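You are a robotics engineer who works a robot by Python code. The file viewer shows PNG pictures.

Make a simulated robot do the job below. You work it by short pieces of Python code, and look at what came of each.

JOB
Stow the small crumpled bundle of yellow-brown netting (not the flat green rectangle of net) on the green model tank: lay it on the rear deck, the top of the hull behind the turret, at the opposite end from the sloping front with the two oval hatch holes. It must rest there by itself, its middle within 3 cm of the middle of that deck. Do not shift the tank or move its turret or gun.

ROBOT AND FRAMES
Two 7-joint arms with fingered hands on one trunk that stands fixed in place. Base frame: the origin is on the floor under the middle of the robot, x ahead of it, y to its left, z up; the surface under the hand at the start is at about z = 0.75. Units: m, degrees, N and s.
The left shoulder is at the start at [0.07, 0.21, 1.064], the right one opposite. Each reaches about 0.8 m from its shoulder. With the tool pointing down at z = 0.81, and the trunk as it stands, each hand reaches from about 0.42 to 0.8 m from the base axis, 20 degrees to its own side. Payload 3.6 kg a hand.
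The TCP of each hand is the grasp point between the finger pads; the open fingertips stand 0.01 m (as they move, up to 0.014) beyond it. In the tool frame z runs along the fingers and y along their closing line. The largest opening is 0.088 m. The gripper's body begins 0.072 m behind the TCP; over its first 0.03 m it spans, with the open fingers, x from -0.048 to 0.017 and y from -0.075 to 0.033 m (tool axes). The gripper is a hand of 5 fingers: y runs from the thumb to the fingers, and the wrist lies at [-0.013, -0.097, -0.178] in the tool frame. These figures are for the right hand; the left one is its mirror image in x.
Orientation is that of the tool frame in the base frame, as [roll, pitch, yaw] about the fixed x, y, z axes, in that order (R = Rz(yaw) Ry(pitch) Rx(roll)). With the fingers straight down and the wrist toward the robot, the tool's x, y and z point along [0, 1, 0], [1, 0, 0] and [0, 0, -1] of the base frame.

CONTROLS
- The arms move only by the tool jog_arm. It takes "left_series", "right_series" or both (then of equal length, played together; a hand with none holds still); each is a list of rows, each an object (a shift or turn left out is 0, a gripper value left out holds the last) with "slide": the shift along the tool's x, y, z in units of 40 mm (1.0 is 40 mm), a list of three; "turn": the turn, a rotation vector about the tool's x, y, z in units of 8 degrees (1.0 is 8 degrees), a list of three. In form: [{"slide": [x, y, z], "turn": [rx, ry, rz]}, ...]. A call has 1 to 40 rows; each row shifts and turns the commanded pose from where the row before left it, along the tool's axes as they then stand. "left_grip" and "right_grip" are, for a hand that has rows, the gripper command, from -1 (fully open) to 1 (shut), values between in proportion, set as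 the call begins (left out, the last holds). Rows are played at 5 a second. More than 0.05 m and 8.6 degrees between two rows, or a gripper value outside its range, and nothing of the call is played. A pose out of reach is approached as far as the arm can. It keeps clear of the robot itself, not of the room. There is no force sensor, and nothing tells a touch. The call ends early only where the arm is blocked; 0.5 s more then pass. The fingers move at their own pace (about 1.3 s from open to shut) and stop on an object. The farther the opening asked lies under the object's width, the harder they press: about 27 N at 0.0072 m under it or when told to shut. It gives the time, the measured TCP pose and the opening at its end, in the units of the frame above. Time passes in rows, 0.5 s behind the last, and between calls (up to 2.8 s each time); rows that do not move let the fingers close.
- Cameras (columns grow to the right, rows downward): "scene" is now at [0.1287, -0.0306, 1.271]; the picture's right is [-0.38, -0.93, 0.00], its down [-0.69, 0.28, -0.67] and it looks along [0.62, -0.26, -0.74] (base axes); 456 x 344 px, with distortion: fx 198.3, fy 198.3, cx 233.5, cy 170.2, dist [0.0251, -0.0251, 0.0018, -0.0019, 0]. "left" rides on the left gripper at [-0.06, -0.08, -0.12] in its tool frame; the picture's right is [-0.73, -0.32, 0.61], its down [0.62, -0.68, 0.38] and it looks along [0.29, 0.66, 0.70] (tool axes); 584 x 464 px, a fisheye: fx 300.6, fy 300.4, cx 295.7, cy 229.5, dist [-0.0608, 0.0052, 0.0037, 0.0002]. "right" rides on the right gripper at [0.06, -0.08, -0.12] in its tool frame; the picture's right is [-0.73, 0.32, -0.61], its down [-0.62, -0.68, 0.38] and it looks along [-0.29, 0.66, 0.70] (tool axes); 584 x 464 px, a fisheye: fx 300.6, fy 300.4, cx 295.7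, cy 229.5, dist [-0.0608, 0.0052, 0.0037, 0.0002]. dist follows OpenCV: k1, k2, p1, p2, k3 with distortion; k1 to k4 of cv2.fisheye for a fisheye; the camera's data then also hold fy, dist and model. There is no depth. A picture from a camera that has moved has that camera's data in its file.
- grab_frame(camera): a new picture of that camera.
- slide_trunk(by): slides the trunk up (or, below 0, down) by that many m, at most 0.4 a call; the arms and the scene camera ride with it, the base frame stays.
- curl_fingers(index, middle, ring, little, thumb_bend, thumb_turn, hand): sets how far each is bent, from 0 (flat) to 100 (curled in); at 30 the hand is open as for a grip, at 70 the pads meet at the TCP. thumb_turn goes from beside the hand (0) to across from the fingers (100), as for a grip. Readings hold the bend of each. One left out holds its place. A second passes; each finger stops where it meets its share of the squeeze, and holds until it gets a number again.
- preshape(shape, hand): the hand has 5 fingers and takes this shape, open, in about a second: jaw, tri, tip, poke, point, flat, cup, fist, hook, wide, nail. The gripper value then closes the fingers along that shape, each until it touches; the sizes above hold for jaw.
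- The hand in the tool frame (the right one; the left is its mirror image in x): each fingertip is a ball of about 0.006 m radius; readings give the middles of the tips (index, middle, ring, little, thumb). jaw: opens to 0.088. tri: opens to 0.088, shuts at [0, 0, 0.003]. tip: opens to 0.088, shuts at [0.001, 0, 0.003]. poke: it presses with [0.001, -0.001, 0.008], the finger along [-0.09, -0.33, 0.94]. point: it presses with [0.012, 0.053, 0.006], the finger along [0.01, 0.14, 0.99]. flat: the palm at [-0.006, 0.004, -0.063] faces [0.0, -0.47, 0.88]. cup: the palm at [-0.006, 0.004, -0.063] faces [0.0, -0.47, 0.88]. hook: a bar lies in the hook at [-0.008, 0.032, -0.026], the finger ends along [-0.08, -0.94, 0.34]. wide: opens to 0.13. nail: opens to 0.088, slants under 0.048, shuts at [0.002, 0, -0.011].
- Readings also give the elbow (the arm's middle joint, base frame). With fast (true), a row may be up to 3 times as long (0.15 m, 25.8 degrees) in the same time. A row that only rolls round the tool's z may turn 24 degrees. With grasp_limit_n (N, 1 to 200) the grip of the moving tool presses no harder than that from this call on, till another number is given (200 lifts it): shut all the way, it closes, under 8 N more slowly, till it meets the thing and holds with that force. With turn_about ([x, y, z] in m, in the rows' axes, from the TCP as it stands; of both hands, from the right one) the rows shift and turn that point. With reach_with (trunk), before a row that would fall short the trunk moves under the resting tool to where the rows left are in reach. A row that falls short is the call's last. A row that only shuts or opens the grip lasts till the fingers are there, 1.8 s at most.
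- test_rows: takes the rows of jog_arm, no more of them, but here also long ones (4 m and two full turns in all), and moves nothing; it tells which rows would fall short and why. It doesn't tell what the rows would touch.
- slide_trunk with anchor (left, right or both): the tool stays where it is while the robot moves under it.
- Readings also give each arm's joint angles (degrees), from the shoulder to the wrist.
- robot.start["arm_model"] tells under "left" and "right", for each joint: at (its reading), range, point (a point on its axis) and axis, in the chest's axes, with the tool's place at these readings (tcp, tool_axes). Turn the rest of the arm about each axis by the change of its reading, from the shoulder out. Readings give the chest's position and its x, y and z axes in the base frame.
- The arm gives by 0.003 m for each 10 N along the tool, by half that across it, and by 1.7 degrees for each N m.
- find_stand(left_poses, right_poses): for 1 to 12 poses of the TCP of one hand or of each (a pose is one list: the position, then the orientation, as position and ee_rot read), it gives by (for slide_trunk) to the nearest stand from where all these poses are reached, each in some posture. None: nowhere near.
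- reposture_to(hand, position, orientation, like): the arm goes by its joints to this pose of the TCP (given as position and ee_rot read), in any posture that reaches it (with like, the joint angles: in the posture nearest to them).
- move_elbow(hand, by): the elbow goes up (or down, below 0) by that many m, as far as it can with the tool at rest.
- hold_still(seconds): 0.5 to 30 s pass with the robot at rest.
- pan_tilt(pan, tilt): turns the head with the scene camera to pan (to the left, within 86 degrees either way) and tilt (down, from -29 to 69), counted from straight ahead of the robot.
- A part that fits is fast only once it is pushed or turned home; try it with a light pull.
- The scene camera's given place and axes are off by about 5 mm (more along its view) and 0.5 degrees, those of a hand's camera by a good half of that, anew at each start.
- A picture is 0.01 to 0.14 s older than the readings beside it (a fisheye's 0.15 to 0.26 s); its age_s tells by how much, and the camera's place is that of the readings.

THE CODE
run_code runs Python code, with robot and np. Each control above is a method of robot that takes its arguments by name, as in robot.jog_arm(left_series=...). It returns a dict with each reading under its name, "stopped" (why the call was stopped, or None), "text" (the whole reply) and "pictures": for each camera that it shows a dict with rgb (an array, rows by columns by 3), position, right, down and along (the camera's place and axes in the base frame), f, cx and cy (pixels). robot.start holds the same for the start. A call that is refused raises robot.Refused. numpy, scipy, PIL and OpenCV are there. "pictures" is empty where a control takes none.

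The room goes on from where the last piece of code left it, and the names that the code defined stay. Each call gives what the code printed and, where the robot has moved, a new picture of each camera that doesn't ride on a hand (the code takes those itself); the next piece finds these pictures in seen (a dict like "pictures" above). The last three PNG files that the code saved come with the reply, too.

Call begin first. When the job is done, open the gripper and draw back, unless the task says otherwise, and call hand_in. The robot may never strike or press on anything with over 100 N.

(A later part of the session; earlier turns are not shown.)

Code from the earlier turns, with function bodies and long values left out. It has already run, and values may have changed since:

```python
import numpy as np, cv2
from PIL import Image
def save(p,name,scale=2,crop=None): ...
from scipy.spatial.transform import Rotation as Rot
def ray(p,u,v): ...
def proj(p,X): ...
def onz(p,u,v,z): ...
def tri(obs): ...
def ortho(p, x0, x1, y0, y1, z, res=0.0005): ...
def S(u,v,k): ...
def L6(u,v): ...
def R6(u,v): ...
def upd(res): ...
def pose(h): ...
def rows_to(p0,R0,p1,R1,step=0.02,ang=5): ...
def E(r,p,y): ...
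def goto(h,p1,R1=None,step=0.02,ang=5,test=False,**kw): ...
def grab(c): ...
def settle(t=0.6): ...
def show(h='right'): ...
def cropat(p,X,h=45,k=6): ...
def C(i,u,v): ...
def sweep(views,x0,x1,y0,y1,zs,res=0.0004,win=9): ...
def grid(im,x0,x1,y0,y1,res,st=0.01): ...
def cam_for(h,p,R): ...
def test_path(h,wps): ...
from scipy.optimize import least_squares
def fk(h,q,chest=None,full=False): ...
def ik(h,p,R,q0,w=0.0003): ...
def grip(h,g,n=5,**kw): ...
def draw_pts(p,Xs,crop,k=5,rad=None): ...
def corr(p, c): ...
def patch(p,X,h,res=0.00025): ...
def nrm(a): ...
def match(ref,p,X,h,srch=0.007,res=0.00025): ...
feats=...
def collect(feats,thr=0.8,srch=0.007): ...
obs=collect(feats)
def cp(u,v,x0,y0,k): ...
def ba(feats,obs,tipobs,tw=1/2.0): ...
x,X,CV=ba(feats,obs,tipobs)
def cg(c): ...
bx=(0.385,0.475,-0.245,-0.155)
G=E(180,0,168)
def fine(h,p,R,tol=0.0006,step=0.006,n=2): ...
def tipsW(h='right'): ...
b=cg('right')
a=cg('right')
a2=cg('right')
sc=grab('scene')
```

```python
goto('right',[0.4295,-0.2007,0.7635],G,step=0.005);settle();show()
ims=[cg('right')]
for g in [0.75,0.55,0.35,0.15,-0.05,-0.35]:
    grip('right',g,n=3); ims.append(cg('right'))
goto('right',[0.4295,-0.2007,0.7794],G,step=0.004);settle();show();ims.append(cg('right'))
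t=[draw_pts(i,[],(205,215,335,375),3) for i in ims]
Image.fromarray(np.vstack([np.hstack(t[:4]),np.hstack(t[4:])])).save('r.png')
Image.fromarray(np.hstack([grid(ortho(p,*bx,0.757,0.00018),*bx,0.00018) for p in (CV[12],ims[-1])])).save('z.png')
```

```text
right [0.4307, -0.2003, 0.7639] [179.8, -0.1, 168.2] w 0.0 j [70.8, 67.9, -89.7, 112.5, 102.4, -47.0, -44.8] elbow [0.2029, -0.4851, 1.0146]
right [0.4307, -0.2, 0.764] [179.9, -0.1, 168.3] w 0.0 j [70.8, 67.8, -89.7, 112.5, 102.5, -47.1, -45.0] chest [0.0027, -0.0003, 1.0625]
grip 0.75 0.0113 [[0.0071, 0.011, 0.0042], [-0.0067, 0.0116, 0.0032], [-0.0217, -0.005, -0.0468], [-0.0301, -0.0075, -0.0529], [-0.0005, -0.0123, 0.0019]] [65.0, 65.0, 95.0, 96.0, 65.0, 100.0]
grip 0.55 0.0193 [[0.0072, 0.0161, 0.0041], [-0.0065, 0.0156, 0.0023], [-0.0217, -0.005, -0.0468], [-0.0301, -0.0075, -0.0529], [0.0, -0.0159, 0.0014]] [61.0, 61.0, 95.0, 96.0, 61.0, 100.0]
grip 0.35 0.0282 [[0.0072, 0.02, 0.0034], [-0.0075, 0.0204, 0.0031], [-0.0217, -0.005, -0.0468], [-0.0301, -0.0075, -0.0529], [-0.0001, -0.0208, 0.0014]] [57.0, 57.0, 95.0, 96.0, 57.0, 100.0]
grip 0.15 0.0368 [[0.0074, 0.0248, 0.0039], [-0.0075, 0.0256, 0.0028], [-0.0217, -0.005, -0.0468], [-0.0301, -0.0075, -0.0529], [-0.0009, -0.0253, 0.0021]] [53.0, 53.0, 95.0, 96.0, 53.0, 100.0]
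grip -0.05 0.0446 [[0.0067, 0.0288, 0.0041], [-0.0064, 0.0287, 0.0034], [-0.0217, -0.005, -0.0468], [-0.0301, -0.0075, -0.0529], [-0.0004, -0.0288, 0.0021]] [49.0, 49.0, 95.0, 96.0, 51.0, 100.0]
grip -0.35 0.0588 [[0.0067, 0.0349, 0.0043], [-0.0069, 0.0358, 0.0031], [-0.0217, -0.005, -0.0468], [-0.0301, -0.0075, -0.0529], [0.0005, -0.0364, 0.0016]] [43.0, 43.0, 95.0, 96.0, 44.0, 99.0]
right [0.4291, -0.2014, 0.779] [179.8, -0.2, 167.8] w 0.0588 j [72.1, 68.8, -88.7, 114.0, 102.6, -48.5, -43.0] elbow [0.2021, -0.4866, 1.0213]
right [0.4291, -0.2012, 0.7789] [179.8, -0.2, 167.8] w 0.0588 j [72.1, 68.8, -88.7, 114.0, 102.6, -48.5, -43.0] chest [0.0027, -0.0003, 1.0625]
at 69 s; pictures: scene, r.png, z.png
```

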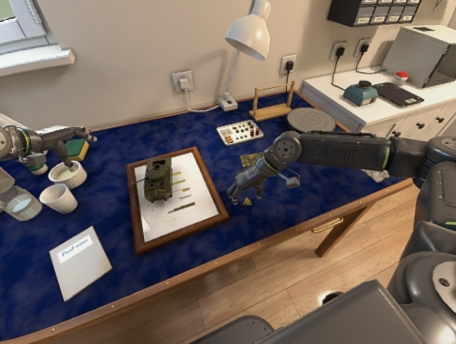

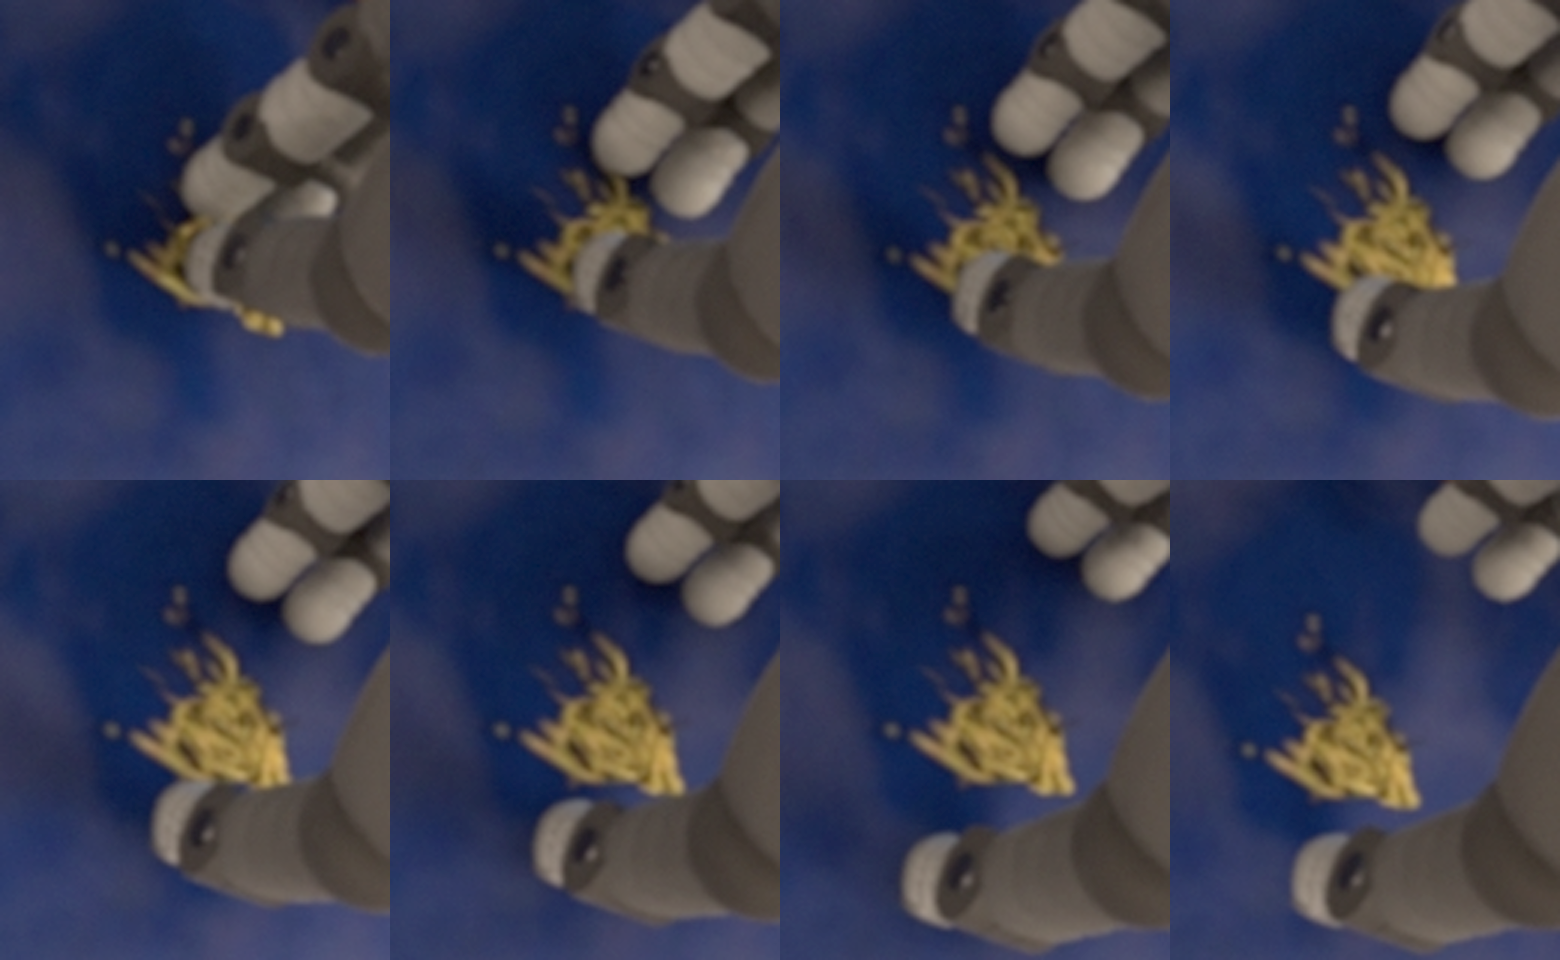

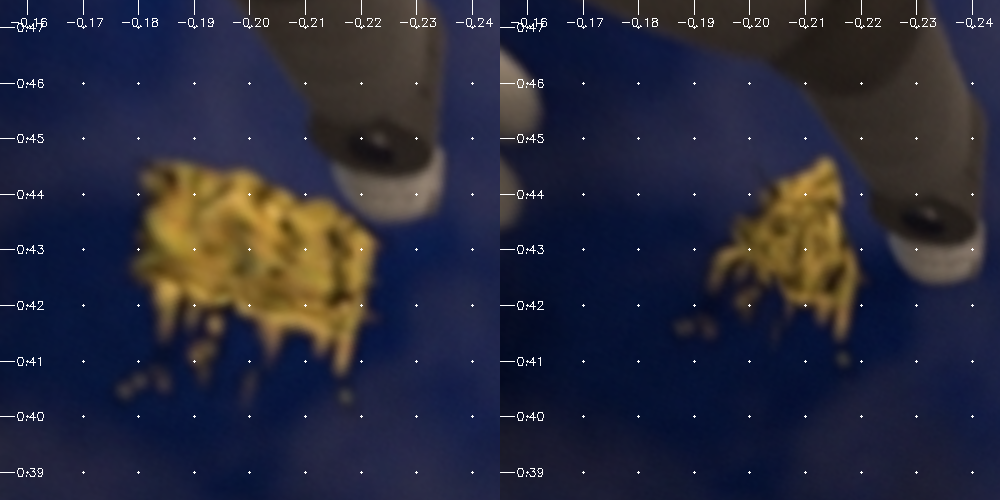

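```python
goto('right',[0.4295,-0.2007,0.80],G,step=0.01);settle(8)
N=[cg('right')]
for p,R in [([0.45,-0.21,0.795],E(180,0,120)),([0.45,-0.16,0.81],E(180,0,200)),([0.44,-0.20,0.80],G*Rot.from_euler('x',-25,degrees=True))]:
    t=goto('right',p,R,test=True)
    if not t.startswith('every'): print(t); continue
    goto('right',p,R);settle();N.append(cg('right'))
B=np.array([0.43,-0.207,0.757])
cs=[cropat(p,B,45,6) for p in N]; print([c[1] for c in cs],[p['position'] for p in N])
Image.fromarray(np.hstack([c[0] for c in cs])).save('c.png')
Image.fromarray(np.hstack([grid(ortho(p,*bx,0.757,0.00018),*bx,0.00018) for p in N])).save('z.png')
```

```text
right [0.4292, -0.2011, 0.8011] [-179.7, 0.3, 167.7] w 0.0588 j [74.3, 69.3, -87.2, 115.7, 102.5, -51.3, -40.4] elbow [0.1998, -0.4896, 1.0301]
right [0.4506, -0.2106, 0.7942] [179.9, -0.3, 120.4] w 0.0588 j [71.2, 71.8, -87.8, 126.8, 55.6, -48.5, 34.7] elbow [0.1892, -0.4911, 1.0297]
right [0.4501, -0.1602, 0.8106] [-179.8, 0.2, -159.8] w 0.0588 j [77.2, 53.1, -86.2, 100.1, 115.7, -69.9, -71.0] elbow [0.2783, -0.4363, 1.0201]
right [0.4384, -0.1988, 0.8009] [155.3, 0.1, 167.7] w 0.0588 j [56.5, 73.4, -76.7, 107.4, 139.4, -41.7, -81.0] elbow [0.168, -0.4962, 1.008]
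[(202, 266), (178, 262), (123, 277), (181, 284)] [array([ 0.3543, -0.2636,  0.9171]), array([ 0.3531, -0.2006,  0.9121]), array([ 0.4201, -0.2533,  0.9261]), array([ 0.3563, -0.3039,  0.8738])]
at 88 s; pictures: scene, z.png
```

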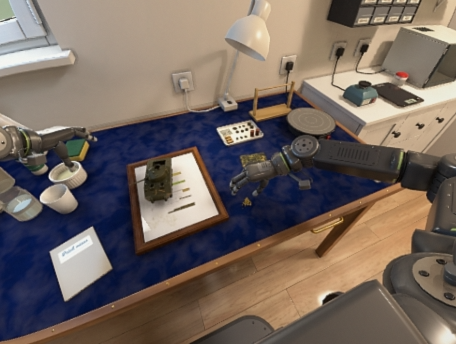

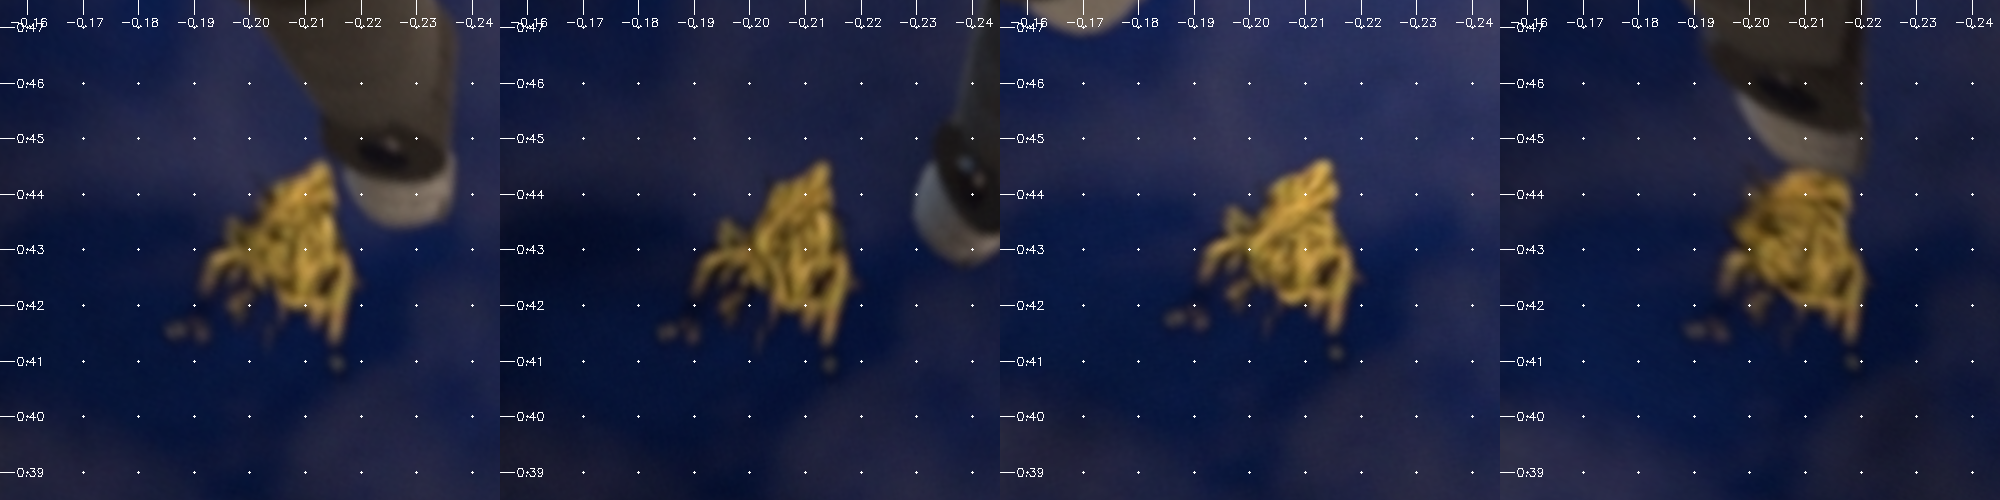

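```python
goto('right',[0.4305,-0.207,0.795],G);settle(0.5)
grip('right',0.0,n=3)
fine('right',np.array([0.4305,-0.207,0.772]),G,n=1)
fine('right',np.array([0.4305,-0.207,0.7622]),G,step=0.003,n=2)
ims=[cg('right')]
for g in [0.55,0.75,0.88]:
    grip('right',g,n=4,grasp_limit_n=4); ims.append(cg('right'))
settle(0.5);show();Gp=pose('right')
goto('right',Gp[0]+[0,0,0.02],G,step=0.003);settle();ims.append(cg('right'))
goto('right',Gp[0]+[0,0,0.04],G,step=0.005);settle(2);ims.append(cg('right'))
t=[draw_pts(i,[],(205,225,335,365),4) for i in ims]
Image.fromarray(np.vstack([np.hstack(t[:3]),np.hstack(t[3:])])).save('r.png')
```

```text
right [0.4311, -0.2082, 0.7945] [179.6, -0.3, 168.0] w 0.0588 j [72.5, 69.6, -86.8, 113.5, 104.6, -50.9, -44.3] elbow [0.2004, -0.4901, 1.0278]
grip 0.0 0.0437 [[0.0078, 0.028, 0.003], [-0.008, 0.0279, 0.0033], [-0.0213, -0.0063, -0.0457], [-0.0314, -0.0066, -0.0525], [-0.0005, -0.0285, 0.0013]] [50.0, 50.0, 95.0, 96.0, 50.0, 100.0]
right [0.4309, -0.2062, 0.7706] [-179.7, -0.1, 168.0] w 0.0434 j [70.0, 68.4, -87.8, 112.5, 102.3, -48.5, -44.8] elbow [0.2039, -0.4857, 1.0203]
right [0.4309, -0.2061, 0.7711] [-179.7, -0.1, 168.0] w 0.0434 j [70.1, 68.4, -87.8, 112.5, 102.3, -48.6, -44.8] chest [0.0034, 0.0004, 1.0658]
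right [0.4307, -0.2072, 0.7633] [179.7, -0.1, 168.1] w 0.0434 j [68.7, 68.3, -88.0, 111.7, 102.5, -47.2, -46.3] elbow [0.2026, -0.4846, 1.0157]
right [0.4305, -0.2062, 0.7619] [179.7, 0.3, 168.0] w 0.0434 j [68.7, 68.3, -88.1, 112.0, 102.0, -46.9, -46.0] elbow [0.2043, -0.4823, 1.0159]
right [0.4304, -0.2063, 0.7617] [179.7, 0.3, 168.0] w 0.0434 j [68.6, 68.3, -88.1, 112.0, 101.9, -46.9, -46.0] chest [0.0034, 0.0004, 1.0658]
grip 0.55 0.0207 [[0.0073, 0.0159, 0.0041], [-0.0077, 0.0161, 0.0039], [-0.0213, -0.0063, -0.0457], [-0.0314, -0.0066, -0.0525], [0.0008, -0.0175, 0.0022]] [61.0, 61.0, 95.0, 96.0, 60.0, 100.0]
grip 0.75 0.0093 [[0.0071, 0.0082, 0.0031], [-0.0076, 0.0104, 0.0028], [-0.0216, -0.0054, -0.0514], [-0.0298, -0.0062, -0.055], [-0.0003, -0.0094, 0.0005]] [69.0, 67.0, 98.0, 99.0, 66.0, 100.0]
grip 0.88 0.0051 [[0.0074, 0.0061, 0.0034], [-0.0069, 0.0069, 0.0026], [-0.0208, -0.005, -0.0479], [-0.0304, -0.0068, -0.0537], [-0.0002, -0.0064, 0.0019]] [70.0, 69.0, 96.0, 98.0, 68.0, 100.0]
right [0.4305, -0.2063, 0.7617] [179.7, 0.3, 168.0] w 0.0016 j [68.7, 68.3, -88.1, 112.0, 101.9, -46.9, -46.0] chest [0.0034, 0.0004, 1.0658]
right [0.4303, -0.2068, 0.7819] [-179.7, 0.2, 168.1] w 0.0016 j [70.6, 69.0, -86.8, 113.6, 102.1, -49.6, -43.7] elbow [0.2038, -0.4867, 1.0201]
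right [0.4313, -0.2063, 0.8017] [-179.7, -0.5, 168.0] w 0.0016 j [72.3, 69.5, -85.2, 114.4, 103.7, -52.4, -42.6] elbow [0.1992, -0.487, 1.0274]
at 107 s; pictures: scene, r.png
```

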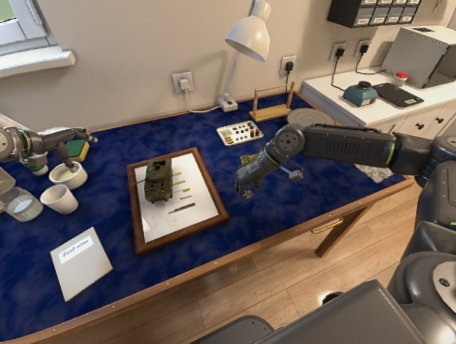

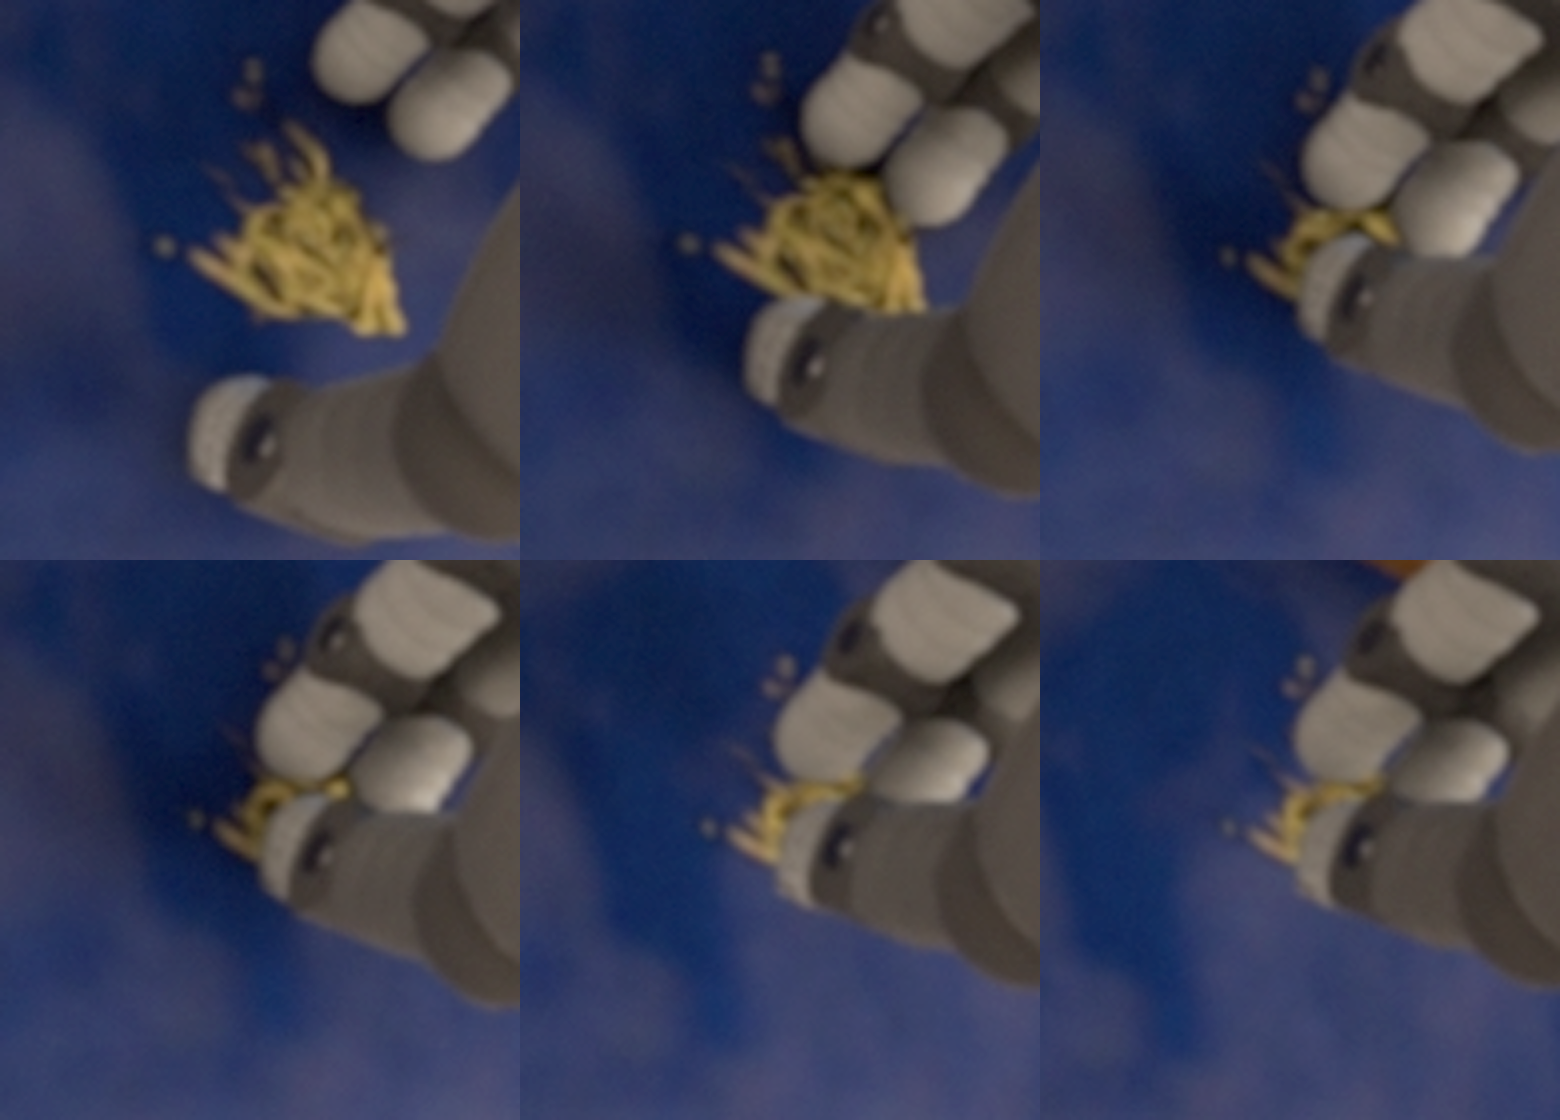

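```python
O=np.array([0.6568,0.0116,0.809]); th=np.radians(-10.7); ah=np.array([np.cos(th),np.sin(th),0]); bh=np.array([-np.sin(th),np.cos(th),0])
def TK(a,b,z): return O+ah*a/1000+bh*b/1000+[0,0,z/1000]
def toTK(X): d=np.array(X)-O; return np.round(np.stack([d@ah,d@bh,d[...,2]],-1)*1000,1)
tg=TK(-5,22,0); print(tg)
test_path('right',[([0.45,-0.19,0.88],G),([0.64,-0.05,0.88],G),([tg[0],tg[1],0.865],G),([tg[0],tg[1],0.818],G),([tg[0],tg[1],0.90],G)])
print(ik('right',np.array([tg[0],tg[1],0.82]),G,[80,5,-75,35,105,-66,-55]))
goto('right',[0.45,-0.19,0.88],G,step=0.012)
goto('right',[0.635,-0.055,0.88],G,step=0.012);settle();show()
a=cg('right');la=cg('left')
save(a,'r.png',2);save(la,'l.png',2)
```

```text
[0.656  0.0341 0.809 ]
17 every row is in reach
right fingertips at the last pose, as now bent (base frame): [[0.649, 0.041, 0.899], [0.663, 0.039, 0.899], [0.674, 0.025, 0.95], [0.682, 0.021, 0.955], [0.653, 0.027, 0.899]]
(array([ 81.,  -6., -75.,  18., 105., -67., -63.]), 0.0001, 0.0, array([ 0.3704, -0.1516,  1.0257]))
right [0.4489, -0.1912, 0.88] [179.8, 0.2, 168.1] w 0.0016 j [84.2, 66.6, -83.3, 113.6, 109.2, -60.8, -36.5] elbow [0.2171, -0.4799, 1.0516]
right [0.6359, -0.0532, 0.8817] [179.9, -0.1, 167.7] w 0.0016 j [85.0, 20.3, -80.1, 54.8, 108.2, -67.7, -48.4] elbow [0.3648, -0.2891, 1.047]
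right [0.6363, -0.0533, 0.8813] [-179.8, 0.2, 167.7] w 0.0016 j [85.0, 20.3, -80.2, 54.9, 108.0, -67.5, -48.4] chest [0.005, 0.0006, 1.0668]
at 114 s; pictures: scene, r.png, l.png
```

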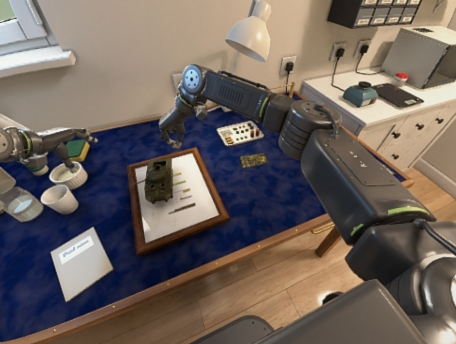

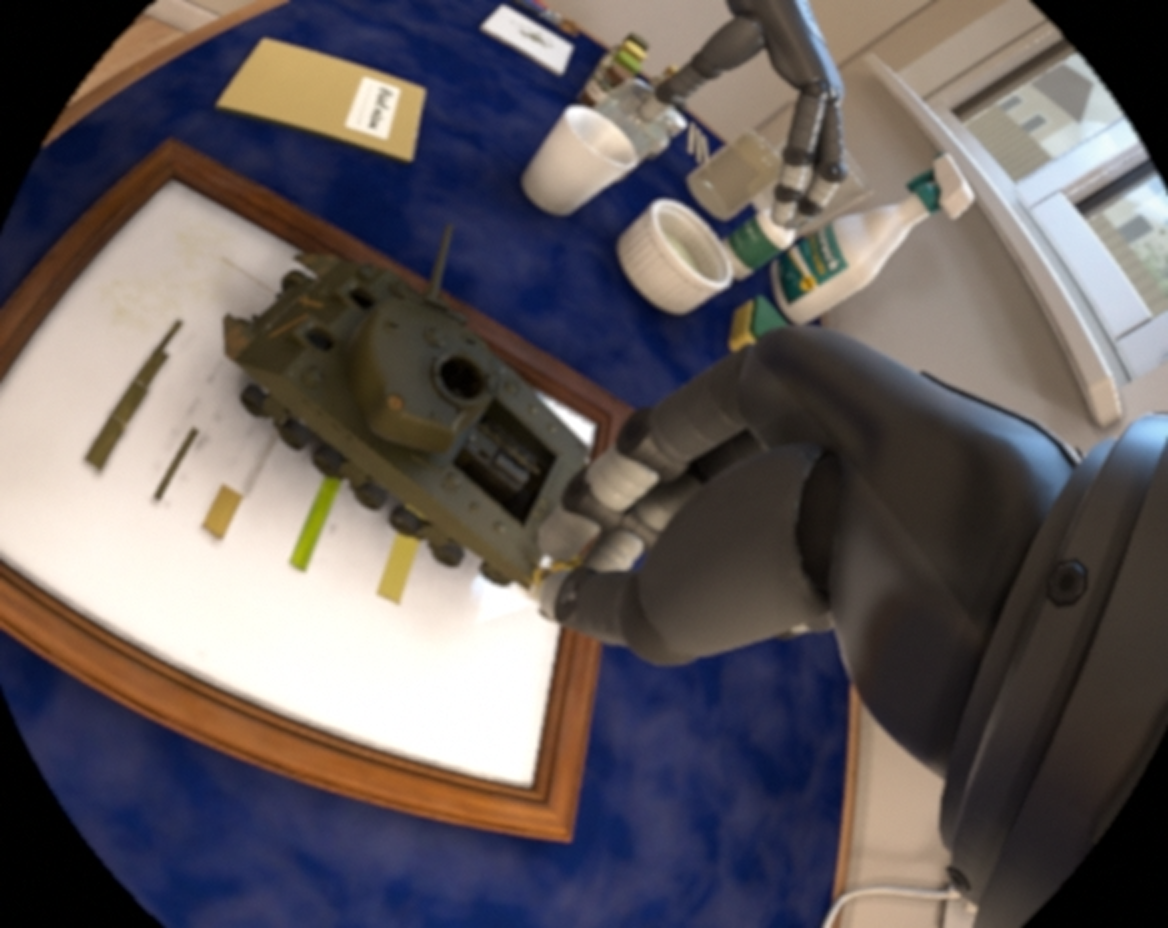

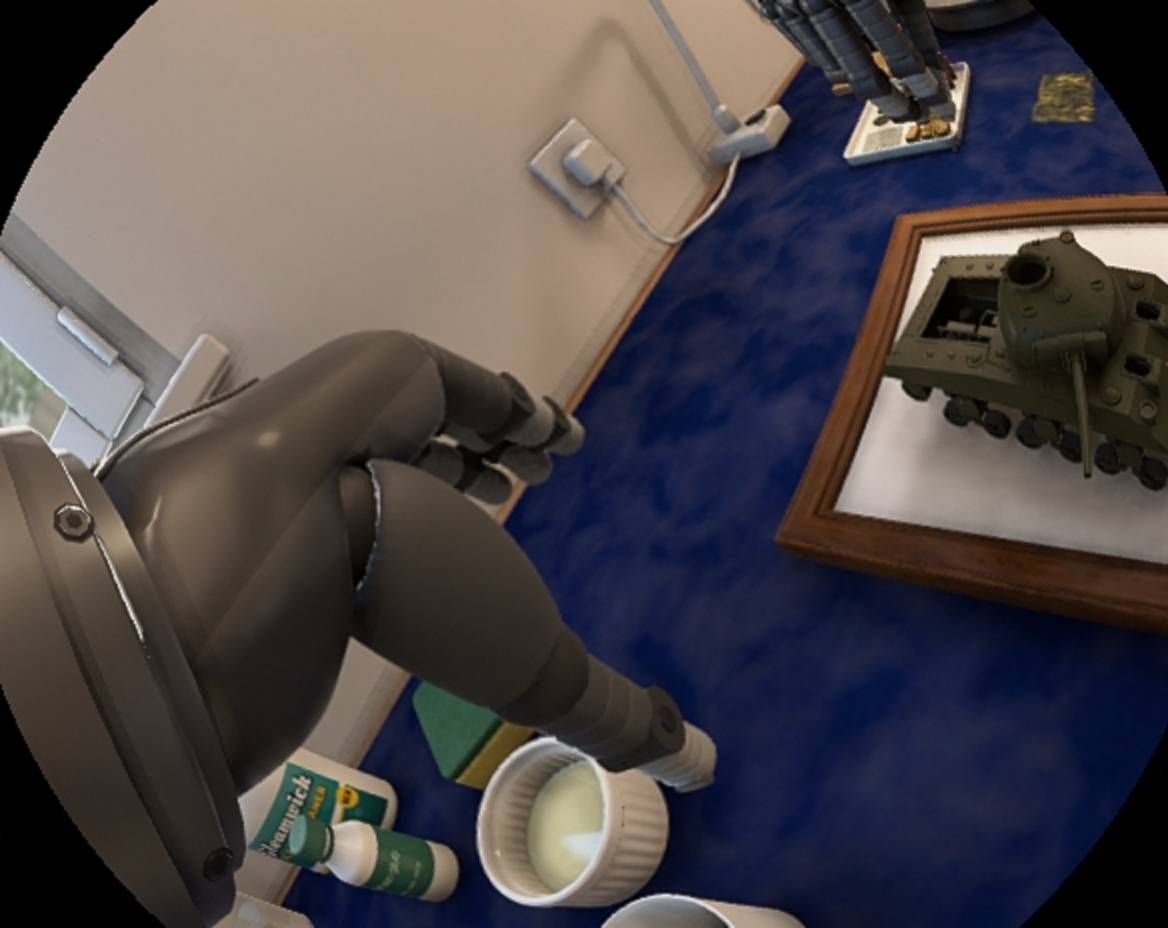

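```python
GP=E(180,0,156)
tg=TK(-4.5,22,0)
test_path('right',[([tg[0],tg[1],0.868],GP),([tg[0],tg[1],0.818],GP)])
goto('right',[tg[0],tg[1],0.868],GP,step=0.01,ang=2);settle()
la0=cg('left');pa0=pose('right')
goto('right',[tg[0],tg[1],0.838],GP,step=0.005);settle();show();print(toTK(tipsW()))
a=cg('right');la=cg('left');pa=pose('right')
DECK=[TK(0,19.7,0),TK(0,-19.7,0),TK(-36.5,19.7,3),TK(-36.5,-19.7,3),TK(11.5,36.5,-1),TK(11.5,-36.5,-1)]
Image.fromarray(draw_pts(a,np.vstack([tipsW(),DECK]),(160,180,360,380),5)).save('r.png')
Image.fromarray(np.hstack([draw_pts(la0,DECK,(410,80,530,210),7),draw_pts(la,np.vstack([tipsW(),DECK]),(410,80,530,210),7)])).save('l.png')
```

```text
5 every row is in reach
right fingertips at the last pose, as now bent (base frame): [[0.652, 0.042, 0.814], [0.665, 0.037, 0.814], [0.673, 0.02, 0.865], [0.68, 0.015, 0.87], [0.653, 0.027, 0.814]]
right [0.6556, 0.0333, 0.8661] [-180.0, -0.1, 156.2] w 0.0016 j [85.6, 6.7, -84.5, 44.9, 103.0, -58.3, -33.8] elbow [0.3785, -0.2195, 1.0434]
right [0.6575, 0.034, 0.8388] [-179.8, -0.2, 155.8] w 0.0016 j [82.9, 5.7, -84.3, 43.0, 101.9, -56.5, -35.2] elbow [0.3748, -0.2109, 1.0309]
right [0.6574, 0.0341, 0.8387] [-179.8, -0.2, 155.8] w 0.0016 j [82.9, 5.7, -84.3, 43.0, 101.9, -56.5, -35.2] chest [0.0051, 0.0011, 1.067]
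[[-9.4 29.9 26.3]
 [ 4.7 27.3 27.1]
 [-5.7 15.1 25.9]]
at 120 s; pictures: scene, r.png, l.png
```

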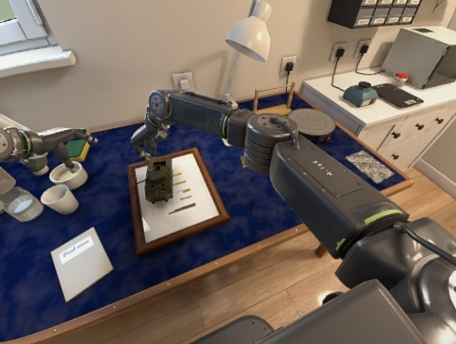

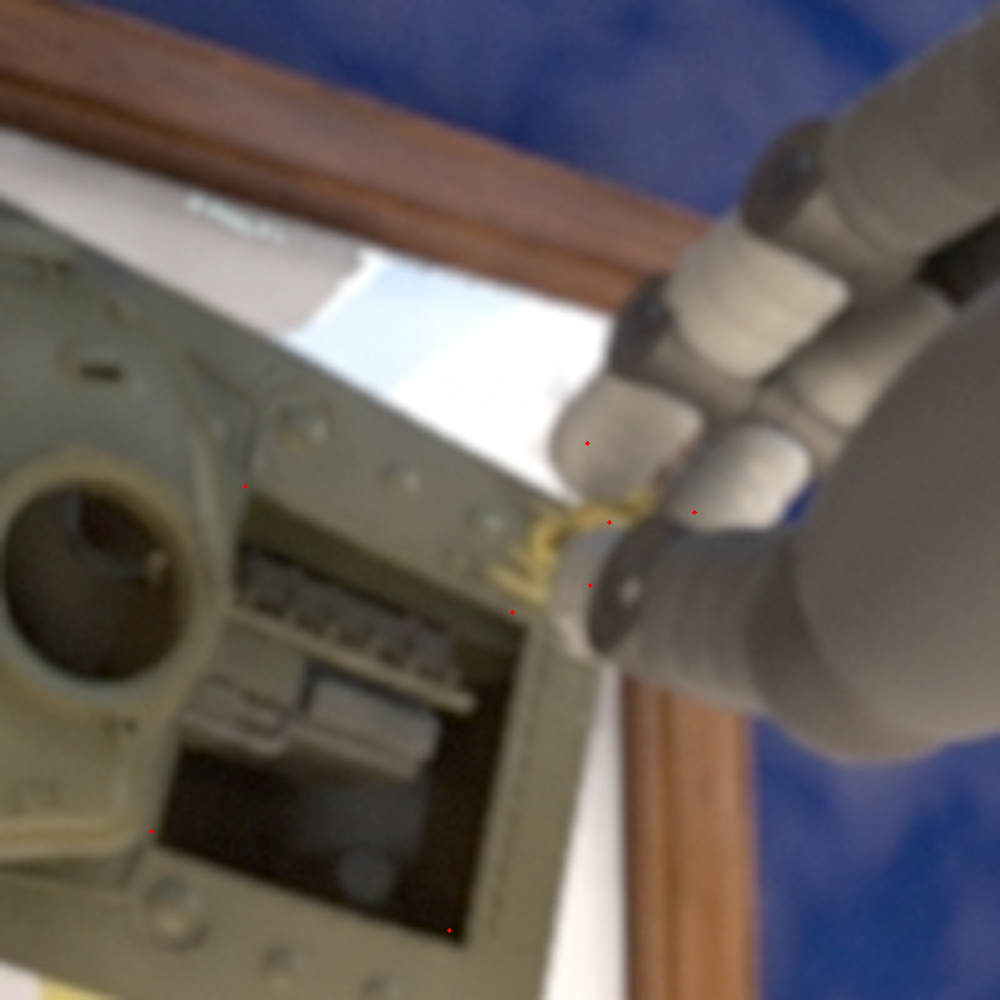

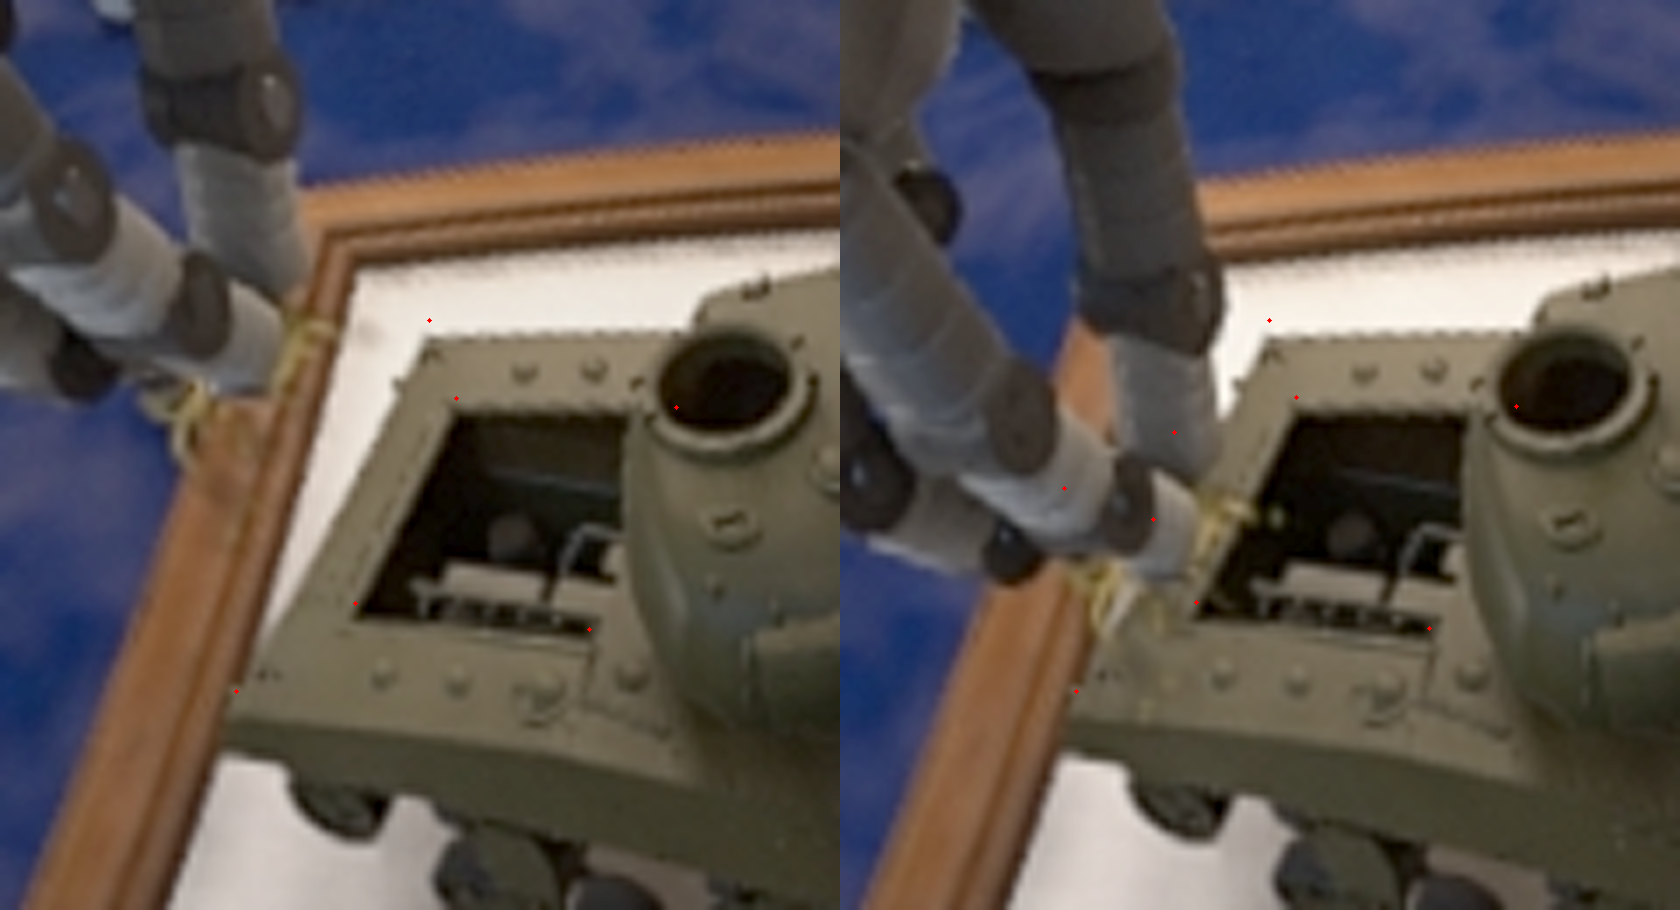

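```python
names=list(feats); FX={n:X[i] for i,n in enumerate(names)}
def register(p,use=('yel','green','tan','line','cupola','bayRL','bayRR','hatchL','hatchR','orange'),ref=8,verbose=True,thr=0.85):
    o=[]
    for n in use:
        Xf=FX[n]; u,v=proj(p,Xf)[0]
        if not(8<u<576 and 8<v<456): continue
        rf=ref if n not in('hatchL','hatchR') else ref
        # template is centred on the feature as the reference view saw it
        uvr=[uv for i,j,uv in obs if i==rf and names[j]==n]
        if not uvr: continue
        Xr=onz(CV[rf],*uvr[0],Xf[2])
        uv,mx=match(CV[rf],p,Xr,feats[n][1],0.006)
        if mx>thr: o.append((n,Xf,uv,mx))
    f=lambda c: np.r_[((proj(corr(p,c),np.array([a[1] for a in o]))-np.array([a[2] for a in o]))/0.5).ravel(),c/np.array([.0015]*3+[.005]*3)]
    so=least_squares(f,np.zeros(6),x_scale=0.001,loss='soft_l1')
    if verbose: print([(a[0],round(a[3],2)) for a in o],'c',so.x,'res px',np.abs(so.fun[:-6]*0.5).max().round(2))
    return corr(p,so.x)
def carry(p,q,Xs):
    A=np.array([p['right'],p['down'],p['along']]).T; Bm=np.array([q['right'],q['down'],q['along']]).T
    return q['position']+((np.atleast_2d(Xs)-p['position'])@A)@Bm.T
aq=register(a)
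print('tips read',toTK(tipsW()));print('tips registered',toTK(carry(a,aq,tipsW())),'tcp',toTK(pa[0]),toTK(carry(a,aq,pa[0])))
lq=register(la,use=('cupola','bayRL','bayRR','hatchL','hatchR'),ref=15)
def A5(u,v): return (aq,*cp(u,v,160,180,5))
def L7(u,v): return (lq,*cp(u-840,v,410,80,7))
for n,u,w in [('bay RL',(528,626),(1194,617)),('bay RR',(466,945),(1296,413)),('bay FL',(247,494),(1432,643)),('bump1',(487,525),(1222,676)),('bump2',(398,477),(1297,682)),('cap',(303,428),(1384,688)),('thread end',(490,572),(1252,510))]:
    Xx,e=tri([A5(*u),L7(*w)]); print(n,toTK(Xx),e)
Image.fromarray(draw_pts(lq,np.vstack([carry(a,aq,tipsW()),DECK]),(410,80,530,210),7,0.006)).save('l.png')
```

```text
[('yel', 1.0), ('green', 1.0), ('tan', 1.0), ('cupola', 0.94), ('bayRL', 0.91), ('bayRR', 0.99), ('hatchL', 0.94), ('hatchR', 0.98), ('orange', 0.94)] c [-0.0007 -0.0011  0.0019 -0.0002 -0.0052 -0.0001] res px 1.2
tips read [[-9.4 29.9 26.3]
 [ 4.7 27.3 27.1]
 [-5.7 15.1 25.9]]
tips registered [[-10.2  31.6  24.5]
 [  3.9  29.   25.2]
 [ -6.5  16.8  24.1]] tcp [-3.6 22.2 29.7] [[-4.3 23.9 27.9]]
[('bayRL', 0.96), ('bayRR', 1.0), ('hatchL', 0.98), ('hatchR', 0.97)] c [-0.0002 -0.0011 -0.0006  0.0008  0.0004 -0.0027] res px 0.22
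bay RL [ 0.5 19.7 -0.2] [0.0001, 0.0001]
bay RR [  0.5 -19.5  -0.1] [0.0003, 0.0003]
bay FL [-37.3  19.7   3.3] [0.0002, 0.0002]
bump1 [-8.4 29.   1. ] [0.0004, 0.0004]
bump2 [-21.1  29.2   2.9] [0.0, 0.0]
cap [-34.1  28.9   4.7] [0.0001, 0.0001]
thread end [-14.6  16.5  18. ] [0.0001, 0.0001]
at 120 s; pictures: l.png
```

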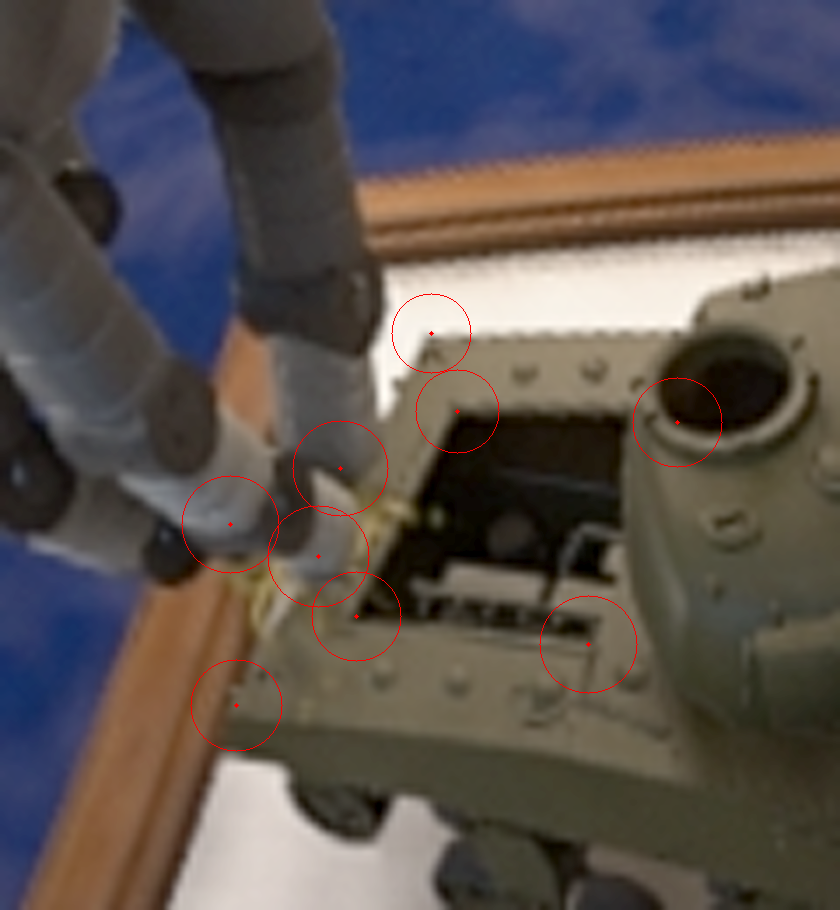

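```python
def look(tag=''):
    global a,la,aq,lq
    a=cg('right');la=cg('left')
    aq=register(a); lq=register(la,use=('bayRR','hatchL','hatchR'),ref=15)
    print('tips read',toTK(tipsW()).tolist());print('tips reg',toTK(carry(a,aq,tipsW())).tolist(),'tcp',toTK(pose('right')[0]),toTK(carry(a,aq,pose('right')[0])))
    Image.fromarray(draw_pts(aq,DECK,(190,200,350,370),6)).save('r.png')
    Image.fromarray(np.hstack([draw_pts(lq,[],(420,110,520,210),8),draw_pts(lq,tipsW(),(420,110,520,210),8,0.006)])).save('l.png')
goto('right',TK(-4,22.3,17),GP,step=0.003);settle();show();look()
```

```text
right [0.6567, 0.0336, 0.8262] [179.7, 0.3, 155.8] w 0.0016 j [81.6, 6.3, -84.3, 43.9, 101.1, -54.9, -35.4] elbow [0.3764, -0.2151, 1.0233]
right [0.6566, 0.0337, 0.8261] [179.7, 0.3, 155.8] w 0.0016 j [81.5, 6.3, -84.3, 43.9, 101.1, -54.9, -35.5] chest [0.005, 0.0011, 1.067]
[('yel', 1.0), ('green', 1.0), ('tan', 0.94), ('cupola', 0.92), ('bayRR', 0.99), ('hatchL', 0.95), ('hatchR', 0.97), ('orange', 0.94)] c [-0.0001 -0.0013  0.0004 -0.     -0.0057 -0.0023] res px 1.21
[('bayRR', 1.0), ('hatchL', 0.98), ('hatchR', 0.96)] c [ 0.0001 -0.0013 -0.0004  0.0003  0.0007 -0.0032] res px 0.19
tips read [[-10.0, 29.4, 13.7], [4.0, 26.8, 14.6], [-6.4, 14.6, 13.3]]
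tips reg [[-11.2, 30.4, 13.4], [2.9, 27.9, 14.3], [-7.5, 15.7, 13.0]] tcp [-4.3 21.7 17.1] [[-5.4 22.8 16.8]]
at 122 s; pictures: scene, r.png, l.png
```

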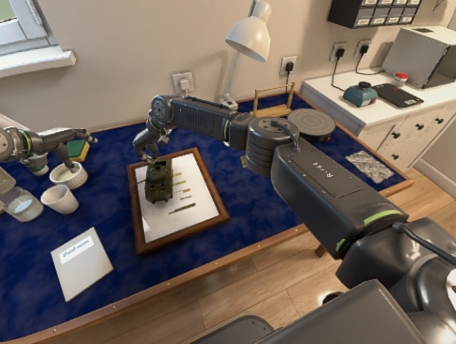

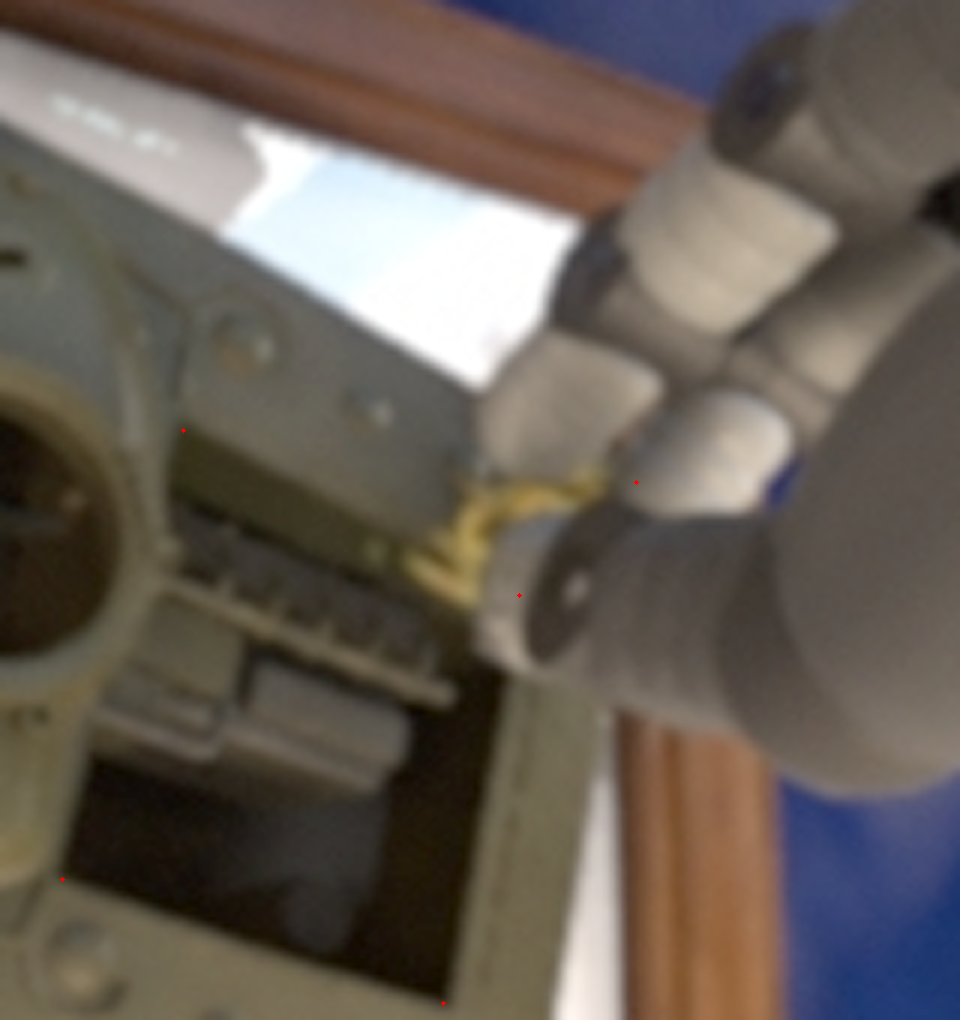

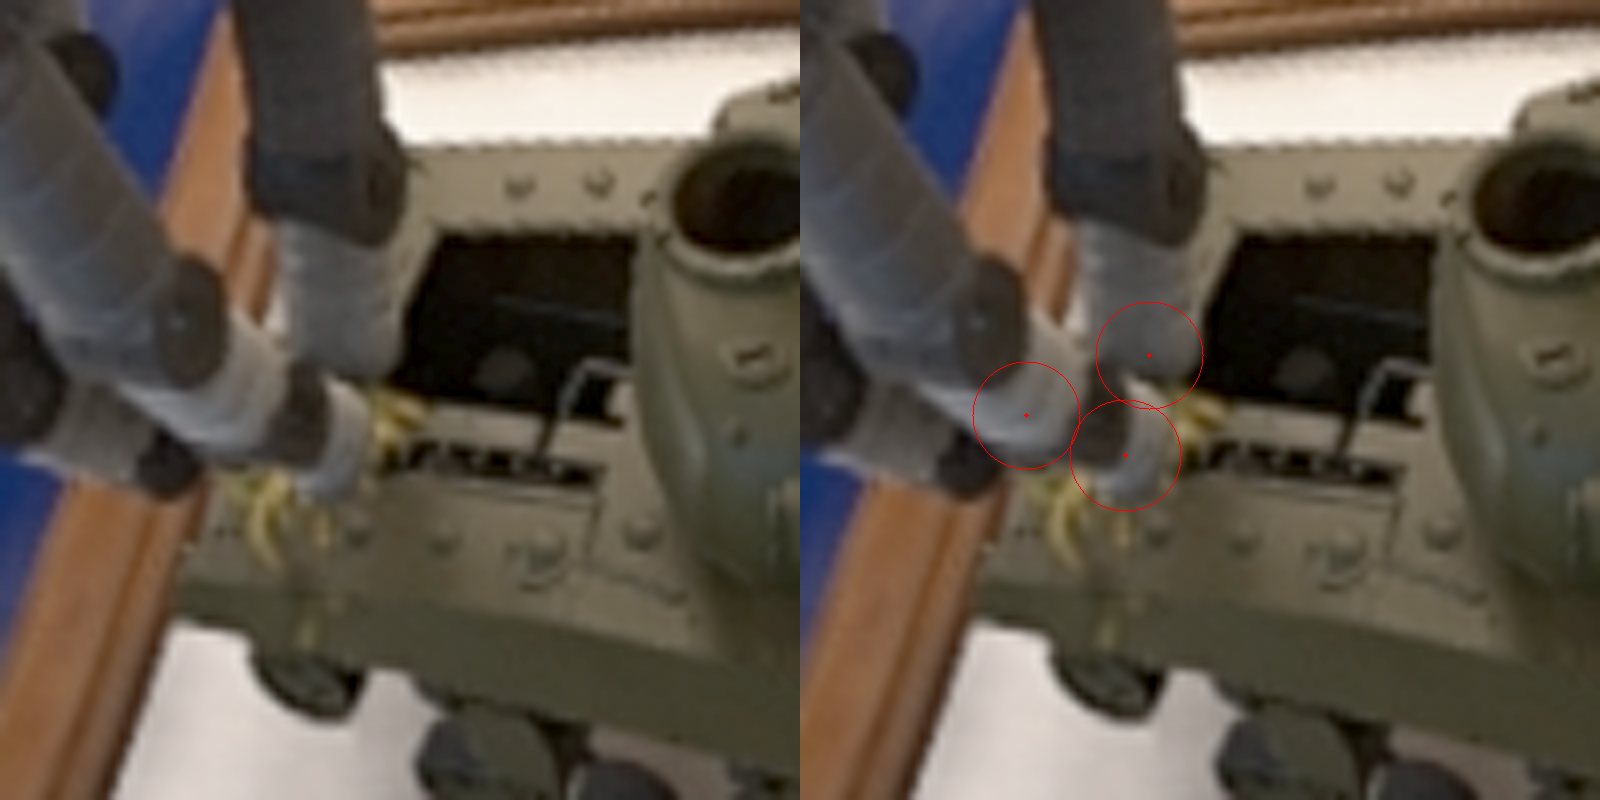

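```python
p0,R0=pose('right')
goto('right',p0+ah*0.0007-bh*0.0004+[0,0,-0.005],R0,step=0.001);settle();show();look()
```

```text
right [0.6571, 0.0349, 0.8222] [179.7, 0.3, 155.8] w 0.0016 j [81.1, 5.9, -84.2, 43.2, 101.0, -54.6, -36.0] elbow [0.376, -0.2113, 1.0212]
right [0.6572, 0.0346, 0.8221] [179.7, 0.3, 155.8] w 0.0016 j [81.1, 5.9, -84.2, 43.2, 101.0, -54.6, -36.0] chest [0.005, 0.0011, 1.067]
[('yel', 0.99), ('green', 1.0), ('cupola', 0.91), ('bayRR', 0.99), ('hatchL', 0.95), ('hatchR', 0.97), ('orange', 0.94)] c [ 0.0003  0.0001  0.0008  0.0011 -0.0027 -0.0025] res px 1.44
[('bayRR', 0.94), ('hatchL', 0.98), ('hatchR', 0.96)] c [-0.0004 -0.0011 -0.0009  0.0006 -0.0004 -0.0036] res px 0.31
tips read [[-9.6, 30.3, 9.7], [4.5, 27.8, 10.6], [-6.0, 15.6, 9.3]]
tips reg [[-9.3, 30.8, 9.1], [4.8, 28.3, 9.9], [-5.6, 16.1, 8.7]] tcp [-3.9 22.7 13.1] [[-3.6 23.2 12.5]]
at 124 s; pictures: scene, r.png, l.png
```

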